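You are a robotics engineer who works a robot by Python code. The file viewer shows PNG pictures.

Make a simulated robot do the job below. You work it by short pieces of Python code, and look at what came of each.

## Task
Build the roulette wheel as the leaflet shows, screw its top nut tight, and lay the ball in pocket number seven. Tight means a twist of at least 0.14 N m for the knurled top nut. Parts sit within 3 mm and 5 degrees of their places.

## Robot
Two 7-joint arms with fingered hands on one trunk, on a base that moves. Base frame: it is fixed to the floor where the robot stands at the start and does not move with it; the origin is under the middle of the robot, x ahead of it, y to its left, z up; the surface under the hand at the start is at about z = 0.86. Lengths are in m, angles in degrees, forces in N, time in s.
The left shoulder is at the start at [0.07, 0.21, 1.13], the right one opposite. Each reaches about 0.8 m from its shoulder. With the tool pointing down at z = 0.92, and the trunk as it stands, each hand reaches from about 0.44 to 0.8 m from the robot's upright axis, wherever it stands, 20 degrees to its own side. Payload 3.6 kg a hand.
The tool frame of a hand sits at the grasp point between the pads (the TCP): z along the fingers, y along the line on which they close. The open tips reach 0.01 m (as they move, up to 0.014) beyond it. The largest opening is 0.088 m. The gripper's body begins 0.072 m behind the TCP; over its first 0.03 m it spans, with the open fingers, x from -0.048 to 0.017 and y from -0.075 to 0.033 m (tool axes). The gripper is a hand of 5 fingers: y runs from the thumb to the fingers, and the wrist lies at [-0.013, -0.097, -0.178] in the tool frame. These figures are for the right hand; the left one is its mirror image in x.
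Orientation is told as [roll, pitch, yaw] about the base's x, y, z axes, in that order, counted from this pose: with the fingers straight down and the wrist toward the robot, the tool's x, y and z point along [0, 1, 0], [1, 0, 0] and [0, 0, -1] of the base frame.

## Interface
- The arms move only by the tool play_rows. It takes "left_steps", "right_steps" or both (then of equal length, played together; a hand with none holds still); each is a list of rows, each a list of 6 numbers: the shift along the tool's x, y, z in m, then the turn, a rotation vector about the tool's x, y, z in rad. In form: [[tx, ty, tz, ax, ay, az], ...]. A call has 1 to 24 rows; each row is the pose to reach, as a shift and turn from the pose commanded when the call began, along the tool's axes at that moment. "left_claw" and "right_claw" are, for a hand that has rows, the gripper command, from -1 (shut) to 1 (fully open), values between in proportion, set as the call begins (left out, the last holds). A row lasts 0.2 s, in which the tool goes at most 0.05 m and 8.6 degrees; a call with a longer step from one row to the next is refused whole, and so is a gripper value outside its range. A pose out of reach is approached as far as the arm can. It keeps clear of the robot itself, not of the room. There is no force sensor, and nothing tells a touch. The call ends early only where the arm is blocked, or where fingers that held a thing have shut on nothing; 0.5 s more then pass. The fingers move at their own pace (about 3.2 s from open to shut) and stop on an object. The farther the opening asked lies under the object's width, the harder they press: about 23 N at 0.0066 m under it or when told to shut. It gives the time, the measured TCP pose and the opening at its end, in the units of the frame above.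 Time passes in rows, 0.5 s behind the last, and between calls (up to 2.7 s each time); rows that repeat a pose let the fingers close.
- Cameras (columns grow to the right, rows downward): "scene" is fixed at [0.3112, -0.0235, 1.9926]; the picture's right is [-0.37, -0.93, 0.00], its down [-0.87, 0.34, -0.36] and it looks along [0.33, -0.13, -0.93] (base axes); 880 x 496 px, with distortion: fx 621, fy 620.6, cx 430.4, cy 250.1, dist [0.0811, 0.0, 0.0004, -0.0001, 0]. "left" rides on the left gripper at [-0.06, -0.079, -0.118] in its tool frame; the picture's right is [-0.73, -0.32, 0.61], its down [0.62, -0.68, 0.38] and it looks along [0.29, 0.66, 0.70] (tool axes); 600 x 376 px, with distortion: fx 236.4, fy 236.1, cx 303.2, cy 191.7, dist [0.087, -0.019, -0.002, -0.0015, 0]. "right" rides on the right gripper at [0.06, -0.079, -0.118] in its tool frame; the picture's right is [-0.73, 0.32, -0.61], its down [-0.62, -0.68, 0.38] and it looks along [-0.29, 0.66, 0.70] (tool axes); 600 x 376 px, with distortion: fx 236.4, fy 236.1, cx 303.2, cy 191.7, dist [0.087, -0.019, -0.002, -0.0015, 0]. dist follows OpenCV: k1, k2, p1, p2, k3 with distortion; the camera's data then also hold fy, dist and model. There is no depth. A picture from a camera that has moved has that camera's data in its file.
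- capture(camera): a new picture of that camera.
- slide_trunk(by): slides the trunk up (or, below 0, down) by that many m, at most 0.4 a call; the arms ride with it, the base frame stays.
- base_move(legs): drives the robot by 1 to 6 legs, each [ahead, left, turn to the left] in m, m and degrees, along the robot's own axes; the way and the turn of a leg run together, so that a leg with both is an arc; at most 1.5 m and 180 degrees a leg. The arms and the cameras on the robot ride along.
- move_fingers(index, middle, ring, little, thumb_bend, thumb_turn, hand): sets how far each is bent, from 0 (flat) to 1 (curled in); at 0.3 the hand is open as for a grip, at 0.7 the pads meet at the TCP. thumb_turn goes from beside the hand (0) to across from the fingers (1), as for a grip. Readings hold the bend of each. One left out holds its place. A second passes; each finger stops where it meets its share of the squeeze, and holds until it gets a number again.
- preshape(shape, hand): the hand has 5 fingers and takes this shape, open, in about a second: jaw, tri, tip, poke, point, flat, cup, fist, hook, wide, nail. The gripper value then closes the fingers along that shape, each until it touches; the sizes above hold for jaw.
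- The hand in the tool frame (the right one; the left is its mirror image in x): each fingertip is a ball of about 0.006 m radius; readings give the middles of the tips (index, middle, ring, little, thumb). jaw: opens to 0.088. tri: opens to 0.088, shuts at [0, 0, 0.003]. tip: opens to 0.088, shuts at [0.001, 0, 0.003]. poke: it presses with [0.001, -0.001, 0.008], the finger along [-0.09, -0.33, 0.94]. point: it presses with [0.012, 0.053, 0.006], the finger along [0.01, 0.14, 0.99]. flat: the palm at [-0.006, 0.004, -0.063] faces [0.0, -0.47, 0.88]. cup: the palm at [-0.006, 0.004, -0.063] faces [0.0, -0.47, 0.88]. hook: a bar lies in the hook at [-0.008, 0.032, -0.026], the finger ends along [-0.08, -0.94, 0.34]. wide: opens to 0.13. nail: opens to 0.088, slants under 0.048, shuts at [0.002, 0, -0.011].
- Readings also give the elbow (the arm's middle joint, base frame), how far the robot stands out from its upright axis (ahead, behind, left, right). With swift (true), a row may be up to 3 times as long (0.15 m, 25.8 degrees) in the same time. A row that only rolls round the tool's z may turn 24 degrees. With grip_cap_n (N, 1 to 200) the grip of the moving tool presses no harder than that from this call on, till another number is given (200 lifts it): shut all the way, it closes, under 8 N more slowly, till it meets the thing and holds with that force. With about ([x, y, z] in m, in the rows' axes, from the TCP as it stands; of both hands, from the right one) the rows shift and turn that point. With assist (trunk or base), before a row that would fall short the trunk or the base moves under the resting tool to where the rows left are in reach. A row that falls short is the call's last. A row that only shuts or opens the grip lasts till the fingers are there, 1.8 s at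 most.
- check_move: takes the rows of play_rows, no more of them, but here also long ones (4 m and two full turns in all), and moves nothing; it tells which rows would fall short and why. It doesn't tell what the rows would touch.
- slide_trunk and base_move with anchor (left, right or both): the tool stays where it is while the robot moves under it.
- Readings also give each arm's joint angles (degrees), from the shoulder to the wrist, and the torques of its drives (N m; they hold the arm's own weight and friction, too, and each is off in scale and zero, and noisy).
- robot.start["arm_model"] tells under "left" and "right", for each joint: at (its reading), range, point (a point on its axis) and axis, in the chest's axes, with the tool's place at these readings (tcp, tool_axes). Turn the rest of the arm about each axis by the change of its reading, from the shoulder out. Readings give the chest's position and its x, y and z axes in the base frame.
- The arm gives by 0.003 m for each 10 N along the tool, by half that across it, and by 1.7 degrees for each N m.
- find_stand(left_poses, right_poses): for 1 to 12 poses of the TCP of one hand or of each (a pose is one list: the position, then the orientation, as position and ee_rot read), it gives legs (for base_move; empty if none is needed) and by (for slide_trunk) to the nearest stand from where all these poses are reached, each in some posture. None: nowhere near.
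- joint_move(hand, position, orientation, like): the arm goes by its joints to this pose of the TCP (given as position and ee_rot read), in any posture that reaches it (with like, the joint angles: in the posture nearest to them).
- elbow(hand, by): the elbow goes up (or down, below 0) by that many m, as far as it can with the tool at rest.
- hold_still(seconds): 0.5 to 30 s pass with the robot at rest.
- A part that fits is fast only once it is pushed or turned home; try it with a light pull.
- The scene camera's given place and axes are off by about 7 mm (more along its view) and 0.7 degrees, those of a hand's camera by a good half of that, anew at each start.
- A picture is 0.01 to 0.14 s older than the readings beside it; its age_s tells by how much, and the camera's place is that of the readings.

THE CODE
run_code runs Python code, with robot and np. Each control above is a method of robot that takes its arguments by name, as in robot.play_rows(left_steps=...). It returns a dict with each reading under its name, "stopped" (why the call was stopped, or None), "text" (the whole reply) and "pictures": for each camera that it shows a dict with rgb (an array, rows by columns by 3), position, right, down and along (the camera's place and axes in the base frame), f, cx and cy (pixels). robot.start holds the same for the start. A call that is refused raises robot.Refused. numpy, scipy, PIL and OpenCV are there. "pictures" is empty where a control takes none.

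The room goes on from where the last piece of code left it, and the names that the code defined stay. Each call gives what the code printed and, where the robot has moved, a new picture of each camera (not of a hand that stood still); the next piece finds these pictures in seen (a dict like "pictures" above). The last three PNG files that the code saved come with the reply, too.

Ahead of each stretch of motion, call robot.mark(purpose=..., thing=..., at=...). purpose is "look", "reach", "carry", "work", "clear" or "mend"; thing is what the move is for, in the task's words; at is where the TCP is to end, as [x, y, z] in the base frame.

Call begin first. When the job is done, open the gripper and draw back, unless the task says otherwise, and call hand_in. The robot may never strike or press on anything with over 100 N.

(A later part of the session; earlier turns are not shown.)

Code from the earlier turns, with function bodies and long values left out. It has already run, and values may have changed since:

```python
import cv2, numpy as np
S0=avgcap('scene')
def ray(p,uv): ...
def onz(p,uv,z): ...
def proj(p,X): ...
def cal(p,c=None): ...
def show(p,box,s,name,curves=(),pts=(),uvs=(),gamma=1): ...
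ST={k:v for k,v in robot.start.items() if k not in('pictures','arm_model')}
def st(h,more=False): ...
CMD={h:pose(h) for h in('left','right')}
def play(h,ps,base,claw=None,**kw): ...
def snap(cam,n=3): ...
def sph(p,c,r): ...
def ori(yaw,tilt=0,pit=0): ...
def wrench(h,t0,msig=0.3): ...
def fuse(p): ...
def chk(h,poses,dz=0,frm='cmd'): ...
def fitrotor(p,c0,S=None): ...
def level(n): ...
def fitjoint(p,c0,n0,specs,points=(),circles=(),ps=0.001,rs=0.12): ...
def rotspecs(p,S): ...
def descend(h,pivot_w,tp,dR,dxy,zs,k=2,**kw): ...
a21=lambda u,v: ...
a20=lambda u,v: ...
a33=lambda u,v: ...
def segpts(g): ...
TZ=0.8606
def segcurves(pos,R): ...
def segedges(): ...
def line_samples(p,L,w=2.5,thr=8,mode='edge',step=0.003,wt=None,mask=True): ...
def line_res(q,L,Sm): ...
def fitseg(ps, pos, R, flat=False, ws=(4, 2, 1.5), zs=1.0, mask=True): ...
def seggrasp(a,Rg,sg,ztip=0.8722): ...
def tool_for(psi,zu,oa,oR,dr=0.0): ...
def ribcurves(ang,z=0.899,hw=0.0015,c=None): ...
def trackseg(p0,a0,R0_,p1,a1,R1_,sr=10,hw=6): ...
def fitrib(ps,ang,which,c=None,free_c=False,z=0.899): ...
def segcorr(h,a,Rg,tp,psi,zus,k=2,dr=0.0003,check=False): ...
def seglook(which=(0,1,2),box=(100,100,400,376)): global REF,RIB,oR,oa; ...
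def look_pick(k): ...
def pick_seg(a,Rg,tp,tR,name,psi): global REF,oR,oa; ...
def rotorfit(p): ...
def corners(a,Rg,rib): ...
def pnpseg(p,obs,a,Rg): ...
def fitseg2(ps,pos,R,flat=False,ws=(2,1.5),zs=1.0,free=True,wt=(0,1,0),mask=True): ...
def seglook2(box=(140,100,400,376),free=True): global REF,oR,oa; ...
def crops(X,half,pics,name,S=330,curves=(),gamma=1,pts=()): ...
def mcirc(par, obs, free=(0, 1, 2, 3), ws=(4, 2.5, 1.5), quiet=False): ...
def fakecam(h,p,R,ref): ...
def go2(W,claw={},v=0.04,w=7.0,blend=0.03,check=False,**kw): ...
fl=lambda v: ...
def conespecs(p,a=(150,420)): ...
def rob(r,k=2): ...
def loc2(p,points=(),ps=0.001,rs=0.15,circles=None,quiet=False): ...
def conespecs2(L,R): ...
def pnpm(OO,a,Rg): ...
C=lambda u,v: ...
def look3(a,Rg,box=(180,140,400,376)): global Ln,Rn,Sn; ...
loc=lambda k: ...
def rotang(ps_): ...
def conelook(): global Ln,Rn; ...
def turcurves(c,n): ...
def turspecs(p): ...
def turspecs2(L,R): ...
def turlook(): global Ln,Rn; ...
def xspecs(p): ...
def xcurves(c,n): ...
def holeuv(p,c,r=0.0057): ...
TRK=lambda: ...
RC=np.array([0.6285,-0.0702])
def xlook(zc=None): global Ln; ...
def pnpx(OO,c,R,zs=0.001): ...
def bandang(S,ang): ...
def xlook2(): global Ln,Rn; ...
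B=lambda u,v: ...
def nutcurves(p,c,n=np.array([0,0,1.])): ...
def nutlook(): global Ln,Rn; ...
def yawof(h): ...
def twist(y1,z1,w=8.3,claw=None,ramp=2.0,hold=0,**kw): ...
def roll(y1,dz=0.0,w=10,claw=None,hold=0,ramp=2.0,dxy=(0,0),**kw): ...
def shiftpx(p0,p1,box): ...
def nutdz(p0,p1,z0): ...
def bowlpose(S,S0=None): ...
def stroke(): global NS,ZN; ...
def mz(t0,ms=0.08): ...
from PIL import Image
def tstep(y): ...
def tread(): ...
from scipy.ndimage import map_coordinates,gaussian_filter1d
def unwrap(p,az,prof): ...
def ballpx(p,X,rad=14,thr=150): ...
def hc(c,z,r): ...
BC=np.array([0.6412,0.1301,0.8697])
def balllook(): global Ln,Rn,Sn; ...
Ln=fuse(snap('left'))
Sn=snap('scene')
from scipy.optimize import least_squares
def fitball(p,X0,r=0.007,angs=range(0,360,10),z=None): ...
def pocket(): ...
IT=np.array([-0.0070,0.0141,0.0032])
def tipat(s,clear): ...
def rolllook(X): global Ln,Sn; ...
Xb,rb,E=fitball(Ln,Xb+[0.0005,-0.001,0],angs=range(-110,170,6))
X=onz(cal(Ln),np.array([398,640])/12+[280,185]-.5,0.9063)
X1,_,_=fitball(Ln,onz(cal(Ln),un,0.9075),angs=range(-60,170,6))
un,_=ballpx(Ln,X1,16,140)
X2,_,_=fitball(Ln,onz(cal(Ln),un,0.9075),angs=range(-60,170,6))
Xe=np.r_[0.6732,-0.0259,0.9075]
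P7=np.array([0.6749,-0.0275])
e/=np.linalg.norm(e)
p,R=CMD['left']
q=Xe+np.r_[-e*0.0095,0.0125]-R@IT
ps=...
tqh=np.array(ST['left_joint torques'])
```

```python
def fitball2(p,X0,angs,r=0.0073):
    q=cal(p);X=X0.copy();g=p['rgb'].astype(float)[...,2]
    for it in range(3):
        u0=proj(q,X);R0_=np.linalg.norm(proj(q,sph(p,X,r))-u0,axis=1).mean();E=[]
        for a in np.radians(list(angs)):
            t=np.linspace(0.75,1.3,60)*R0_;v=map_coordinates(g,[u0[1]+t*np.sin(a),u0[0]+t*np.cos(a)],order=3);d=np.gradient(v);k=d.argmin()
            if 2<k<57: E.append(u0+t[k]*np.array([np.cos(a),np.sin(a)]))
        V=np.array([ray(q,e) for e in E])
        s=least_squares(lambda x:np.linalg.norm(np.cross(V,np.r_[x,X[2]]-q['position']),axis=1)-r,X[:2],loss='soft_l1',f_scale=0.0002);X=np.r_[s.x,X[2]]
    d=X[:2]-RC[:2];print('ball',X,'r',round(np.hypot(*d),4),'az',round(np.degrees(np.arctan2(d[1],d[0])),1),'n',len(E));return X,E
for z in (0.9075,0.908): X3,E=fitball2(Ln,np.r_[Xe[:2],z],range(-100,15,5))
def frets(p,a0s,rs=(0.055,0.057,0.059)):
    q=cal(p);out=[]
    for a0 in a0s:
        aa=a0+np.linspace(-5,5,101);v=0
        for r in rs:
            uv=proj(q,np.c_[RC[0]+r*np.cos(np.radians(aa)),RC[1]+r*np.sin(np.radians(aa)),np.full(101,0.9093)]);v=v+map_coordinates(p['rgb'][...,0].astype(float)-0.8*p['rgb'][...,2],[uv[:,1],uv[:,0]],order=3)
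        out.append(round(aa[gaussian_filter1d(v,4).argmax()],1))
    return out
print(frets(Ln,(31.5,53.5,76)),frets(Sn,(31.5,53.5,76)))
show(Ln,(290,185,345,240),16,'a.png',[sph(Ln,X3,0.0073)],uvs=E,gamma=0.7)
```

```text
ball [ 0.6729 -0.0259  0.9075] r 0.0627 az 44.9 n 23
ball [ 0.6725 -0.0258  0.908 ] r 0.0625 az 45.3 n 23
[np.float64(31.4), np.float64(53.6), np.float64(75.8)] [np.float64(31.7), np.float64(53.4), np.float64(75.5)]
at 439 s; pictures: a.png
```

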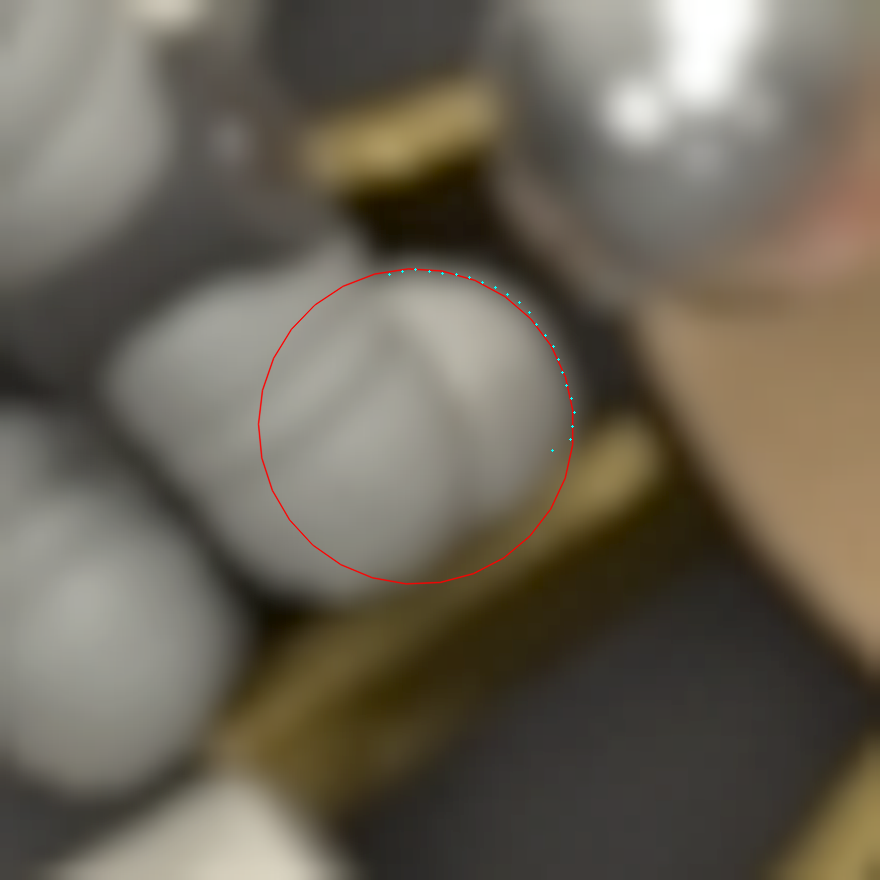

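```python
X3=np.r_[0.6728,-0.0259,0.9075];P7=np.array(RC[:2])+0.063*np.array([np.cos(np.radians(42.5)),np.sin(np.radians(42.5))])
p,R=CMD['left'];dl=np.array([0.0033,-0.0027])
ps=[(p+np.r_[dl*s,-0.0013*min(1,(k+1)/2)],R) for k,s in enumerate((0.15,0.35,0.52,0.67,0.8,0.9,0.96,1.0))]
play('left',ps,CMD['left']);st('left');wrench('left',tqh)
tp,tR=rolllook(np.r_[P7,0.9075])
X4,E=fitball2(Ln,np.r_[P7,0.9075],range(-85,25,5));print(frets(Ln,(31.5,53.5,76)),frets(Sn,(31.5,53.5,76)))
show(Ln,(290,185,345,240),16,'a.png',[sph(Ln,X4,0.0073)],uvs=E,gamma=0.7)
```

```text
left t 440.3 [0.6616, -0.0082, 0.9221] [-8.0, -0.3, -35.2] gap 0.0187 q [80.9, 30.6, -115.6, 104.2, 37.4, -35.5, 71.1] tq [12.98, -0.55, 4.53, 1.12, -0.36, 0.26, -0.08]
F [ 0.4  0.8 -0.1] M [-0.158  0.121 -0.162] res [-1.   0.6  0.8 -0.2  0.3  0.1 -0.4]
own [-0.37 -0.13 -0.47] [ 0.01  0.06 -0.01] sd [0.34 0.37 0.29] n [47] med 0.17
band 9.45 [-0.1 -0.7] 56
tcp-cmd [-1.3 -1.  -0.2] tip-ball [-6.7  4.5 11.1] dist 13.7 pocket [ 0.6746 -0.0273]
ball [ 0.6748 -0.0276  0.9075] r 0.0629 az 42.6 n 22
[np.float64(31.4), np.float64(53.8), np.float64(76.0)] [np.float64(31.5), np.float64(53.7), np.float64(76.1)]
at 440 s; pictures: scene, c.png, a.png
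```

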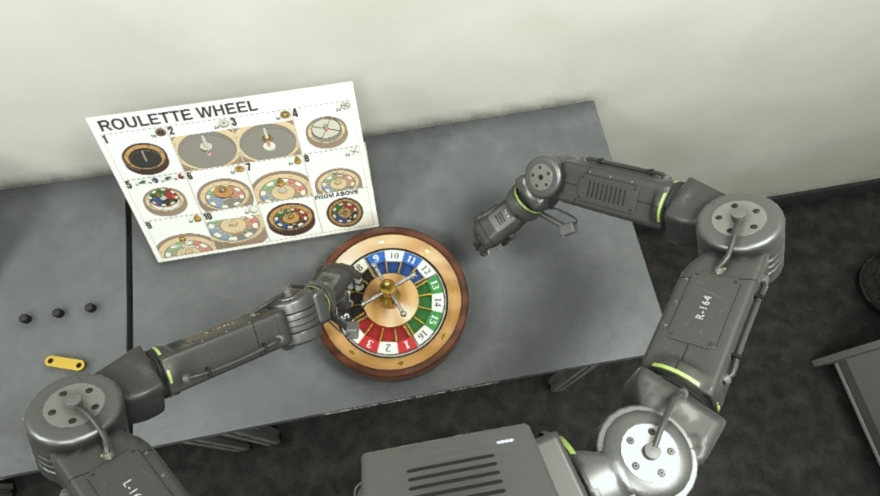

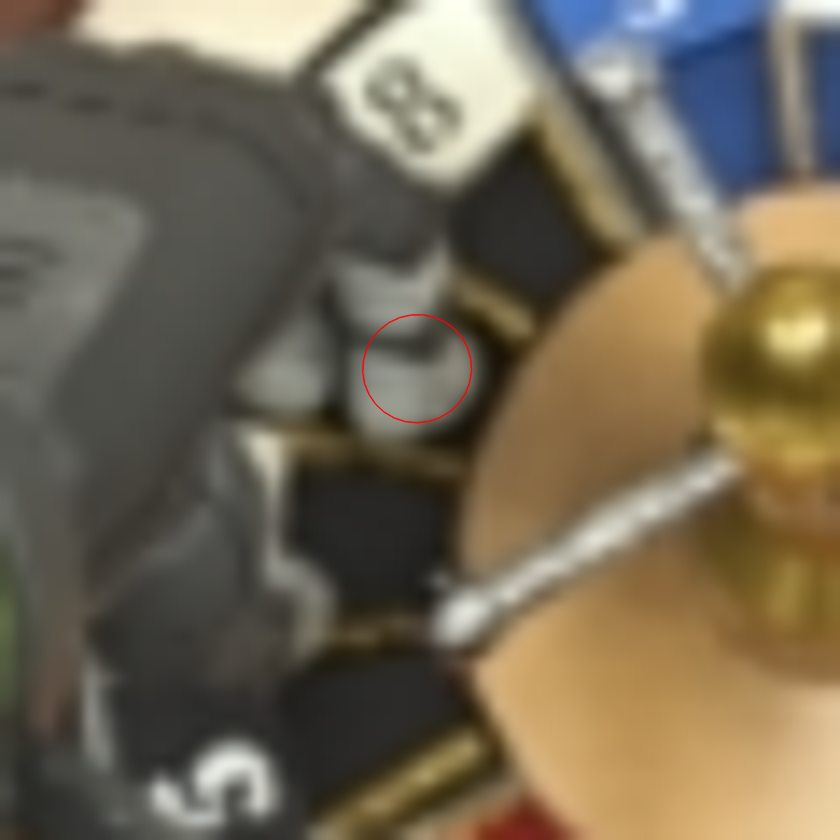

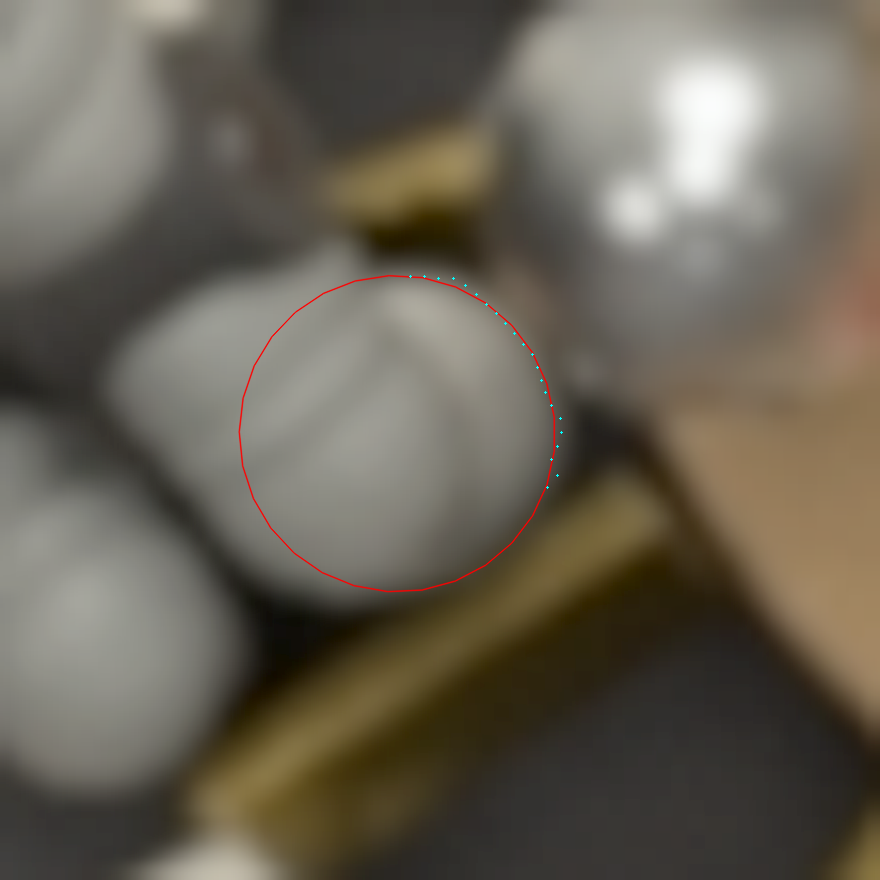

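```python
p,R=CMD['left']
up=[(p+np.array(d)/1000,R) for d in ((-1,1,2),(-1,4,8),(3,10,18),(9,20,30))]
LE=(np.array([0.66,0.15,1.02]),ori(-35));RE_=(np.array([0.61,-0.33,1.01]),CMD['right'][1])
chk('left',up+[(np.array([0.68,0.06,0.98]),R),LE]);chk('right',[RE_])
robot.mark(purpose='clear',thing='ball',at=fl(LE[0]))
play('left',up,CMD['left']);st('left')
Ln=fuse(snap('left'));loc2(Ln);Sn=snap('scene')
X5,E=fitball2(Ln,np.r_[P7,0.9075],range(-120,140,6));print(frets(Ln,(31.5,53.5,76)),frets(Sn,(31.5,53.5,76)))
u=proj(cal(Ln),X5);show(Ln,(u[0]-35,u[1]-35,u[0]+35,u[1]+35),13,'a.png',[sph(Ln,np.r_[P7,0.9075],0.0073)],uvs=E,gamma=0.7)
show(Sn,(330,260,390,320),14,'c.png',[sph(Sn,np.r_[P7,0.9075],0.0073)])
```

```text
   every row is in reach
   every row is in reach
left t 441.7 [0.6708, 0.012, 0.9494] [-8.1, -0.3, -35.2] gap 0.0187 q [87.5, 33.7, -118.2, 106.8, 43.6, -33.4, 68.1] tq [13.64, -1.23, 4.6, 0.36, -0.28, 0.27, -0.1]
own [-0.29  0.76  0.74] [-0.08  0.03  0.  ] sd [0.43 0.39 0.36] n [65] med 0.2
ball [ 0.6747 -0.0279  0.9075] r 0.0626 az 42.5 n 44
[np.float64(31.5), np.float64(53.5), np.float64(75.9)] [np.float64(31.6), np.float64(53.5), np.float64(75.4)]
at 442 s; pictures: scene, left, a.png, c.png
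```

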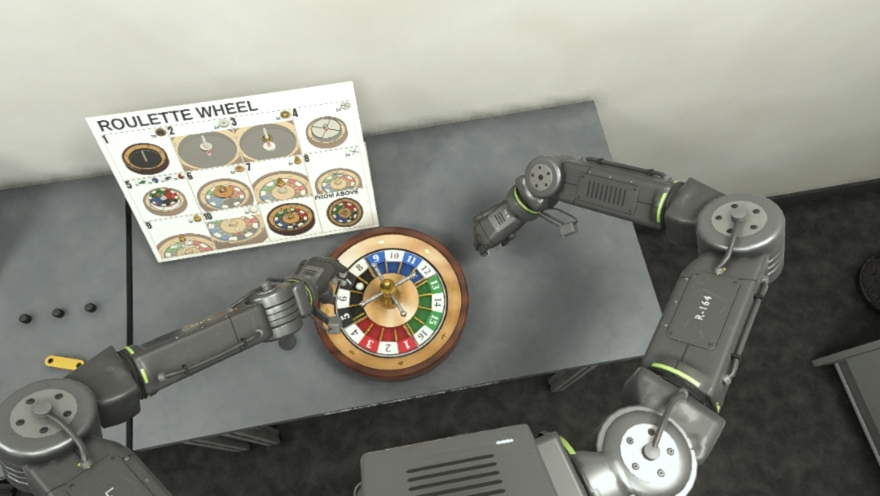

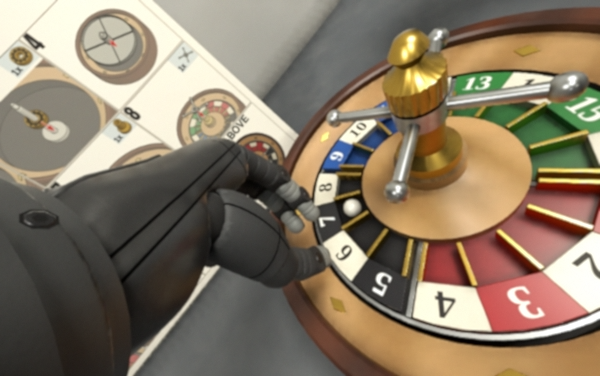

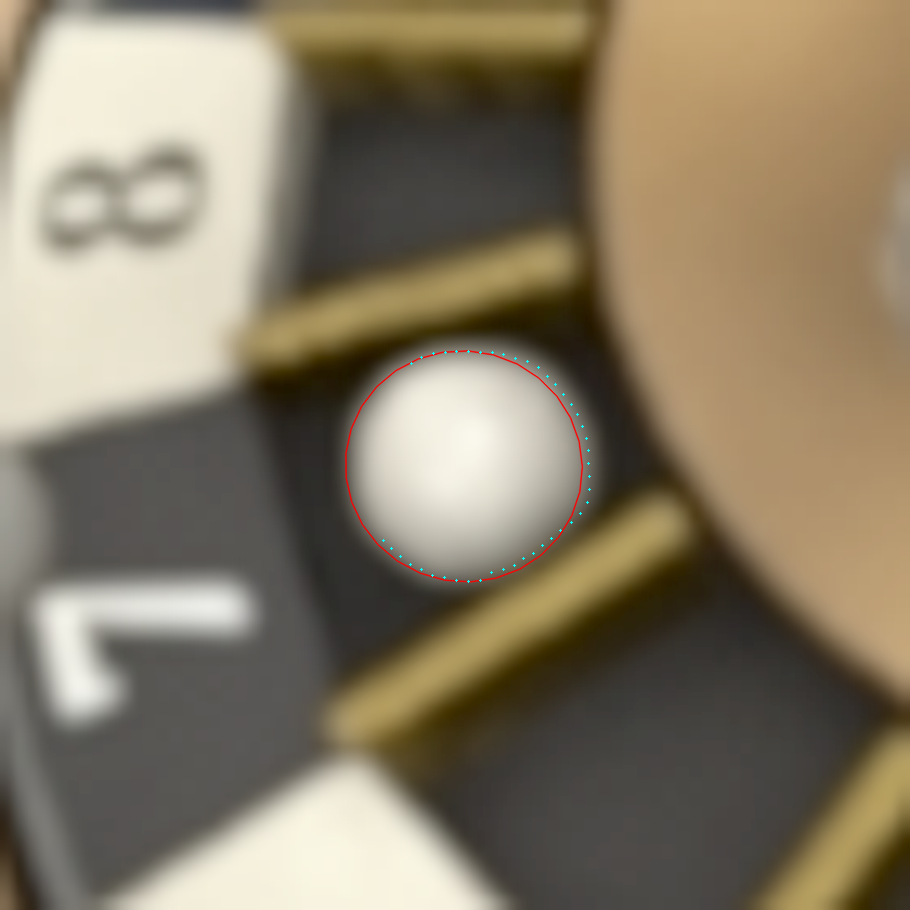

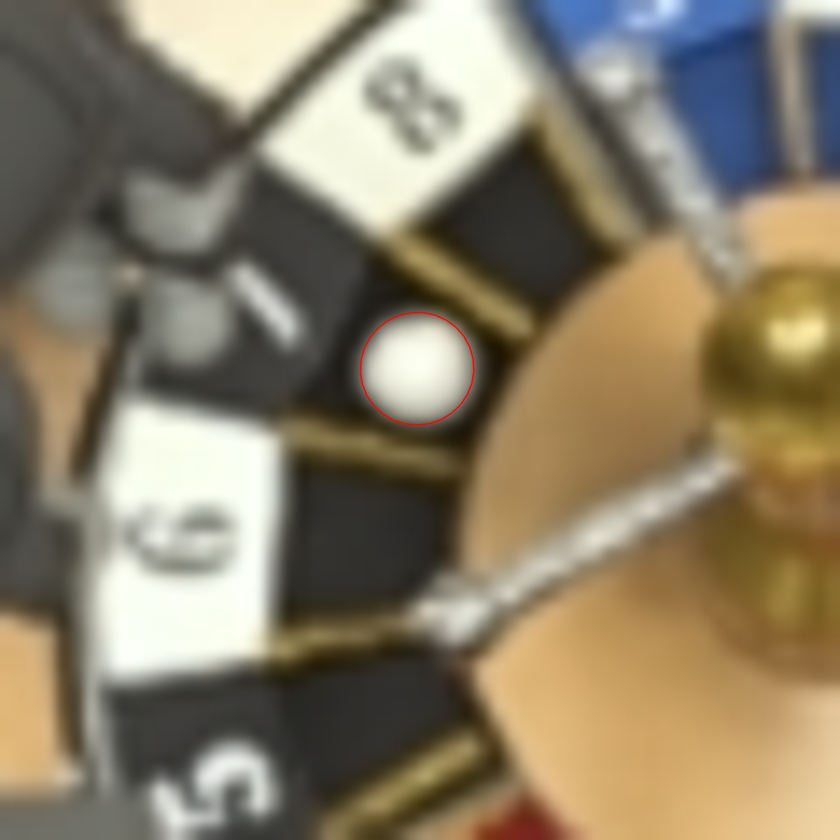

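```python
robot.mark(purpose='clear',thing='roulette wheel',at=fl(LE[0]))
go2({'left':[(np.array([0.68,0.06,0.98]),CMD['left'][1]),LE],'right':[RE_]},claw={'left':1,'right':1},v=0.016,grip_cap_n=200)
Sn=snap('scene');bowlpose(Sn);bandang(Sn,10.2);print(frets(Sn,(31.5,53.5,76)))
us,_=ballpx(Sn,np.r_[P7,0.9075],6,150);X=onz(cal(Sn),us,0.9075);print('ball',X,np.round((X[:2]-P7)*1000,1))
ends=[np.r_[np.array(RC[:2])+0.05*np.array([np.cos(a),np.sin(a)]),0.973] for a in np.radians(9.0+np.array([0,90,180,270]))]
show(Sn,(265,220,475,385),5,'a.png',[sph(Sn,np.r_[P7,0.9075],0.0073),hc(BC,TZ+0.002,0.0165)]+[sph(Sn,x,0.005) for x in ends])
```

```text
left t 444.7 [0.6585, 0.1514, 1.0183] [-0.4, -0.2, -35.0] gap 0.083 q [101.0, 58.6, -122.1, 120.8, 56.5, -36.4, 44.0] tq [10.62, -1.59, 4.59, 0.19, -0.26, 0.35, -0.12]
right t 444.7 [0.6094, -0.3298, 1.0093] [0.2, -0.1, 94.6] gap 0.0879 q [94.0, 73.7, -113.7, 98.7, 127.8, -62.0, -86.0] tq [9.35, -0.92, 5.89, -0.08, 0.43, -0.01, 0.06]
bowl mm [0.04 0.03] deg -0.0 n 8
band 9.44 [ 0.  -0.6] 72
[np.float64(31.7), np.float64(53.5), np.float64(75.4)]
ball [ 0.675  -0.0277  0.9075] [ 0.1 -0.1]
at 445 s; pictures: scene, right, left, a.png
```

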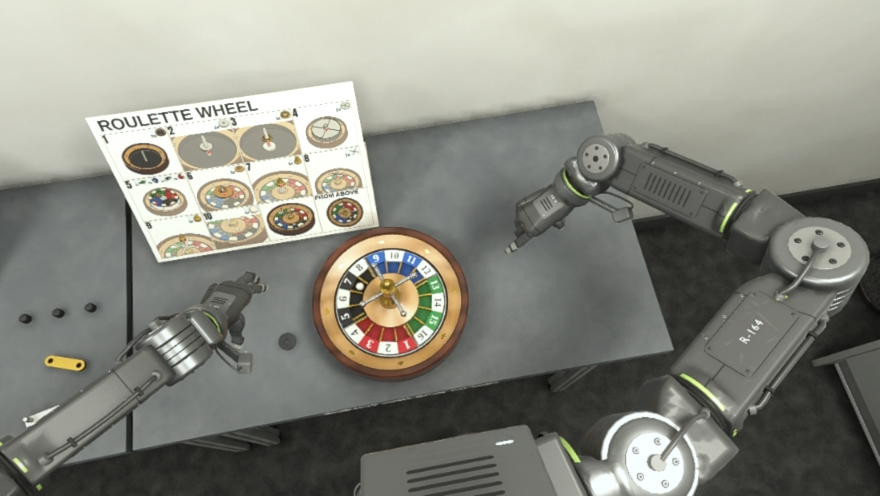

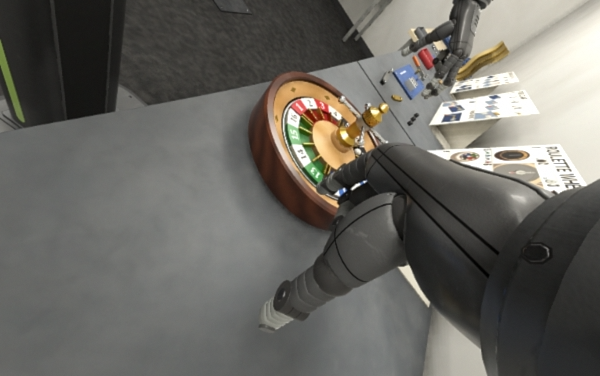

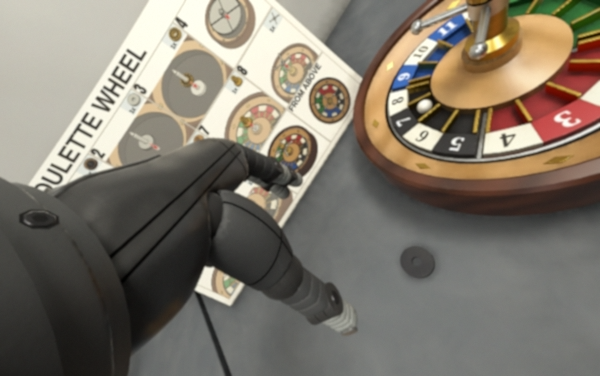

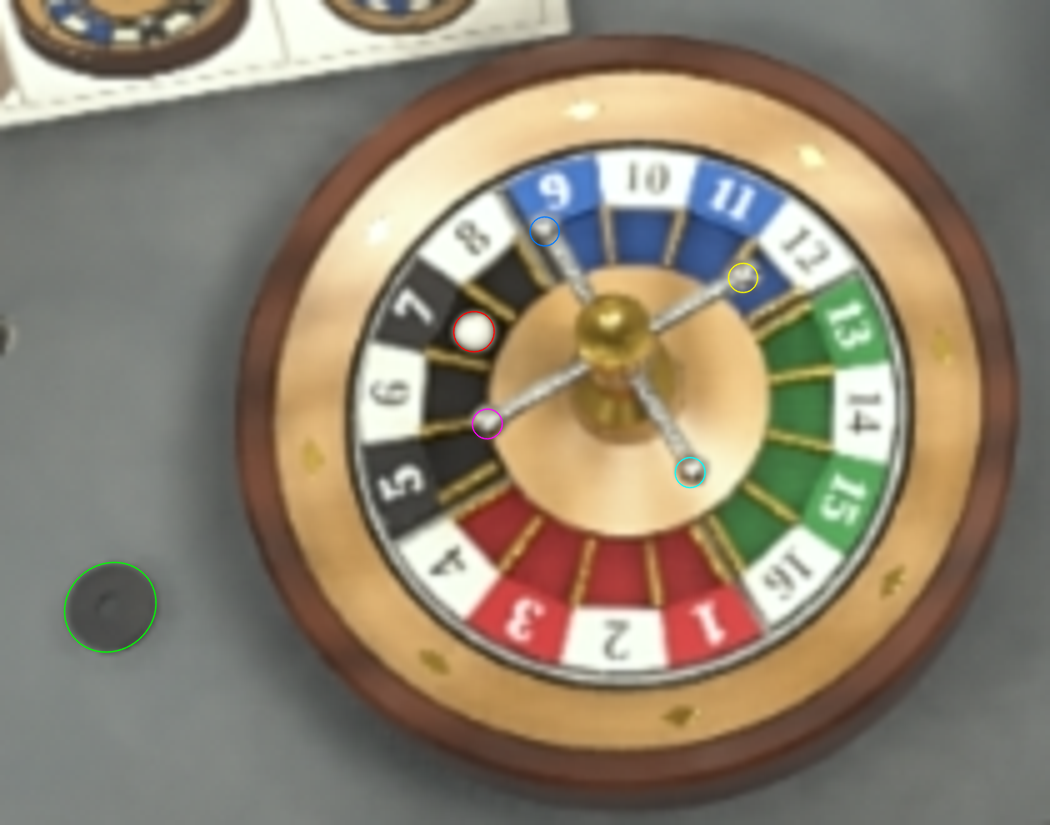

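```python
Image.fromarray(np.vstack([S0['rgb'],Sn['rgb']])).save('cmp.png')
for nm,box in (('leaflet',(100,95,260,140)),('three knobs',(15,298,100,328)),('yellow part',(42,352,90,375))): print(nm,shiftpx(S0,Sn,box))
```

```text
leaflet (array([0.0003, 0.0018]), 0.999772310256958)
three knobs (array([0.0027, 0.0184]), 0.9975691437721252)
yellow part (array([0.0206, 0.0044]), 0.9945524334907532)
at 445 s; pictures: cmp.png
```

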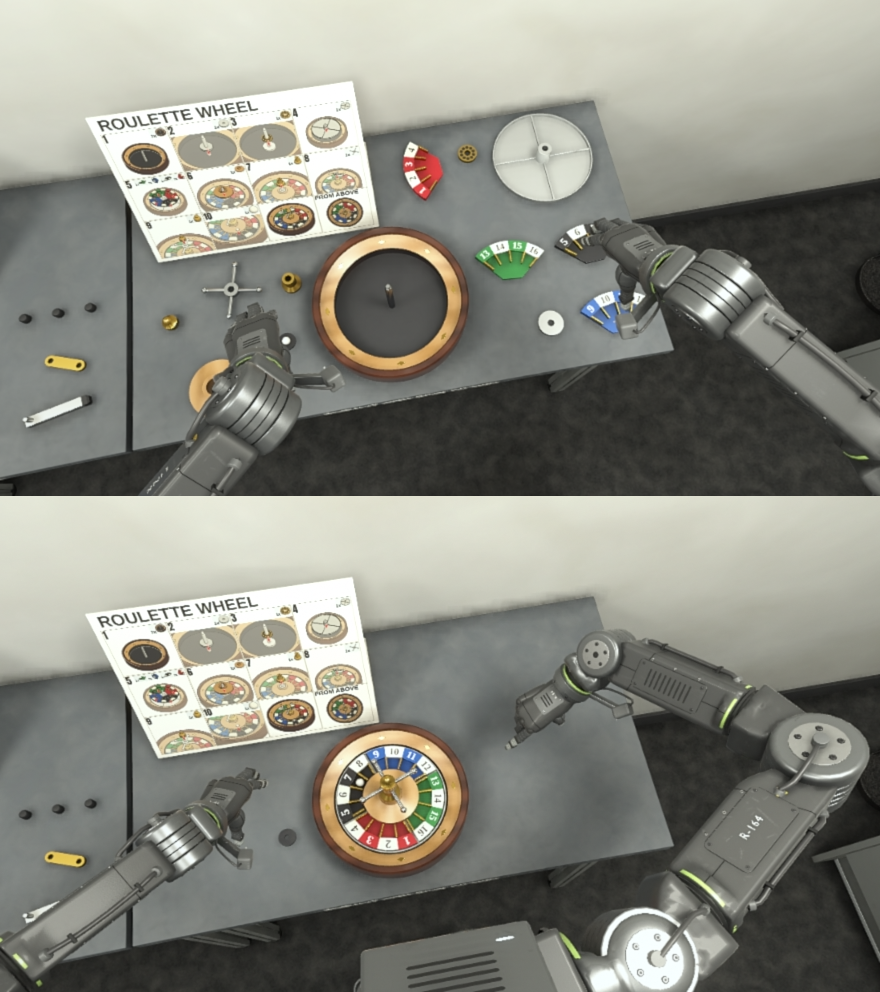

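Request:
hand_in()

```text
Handed in.
```

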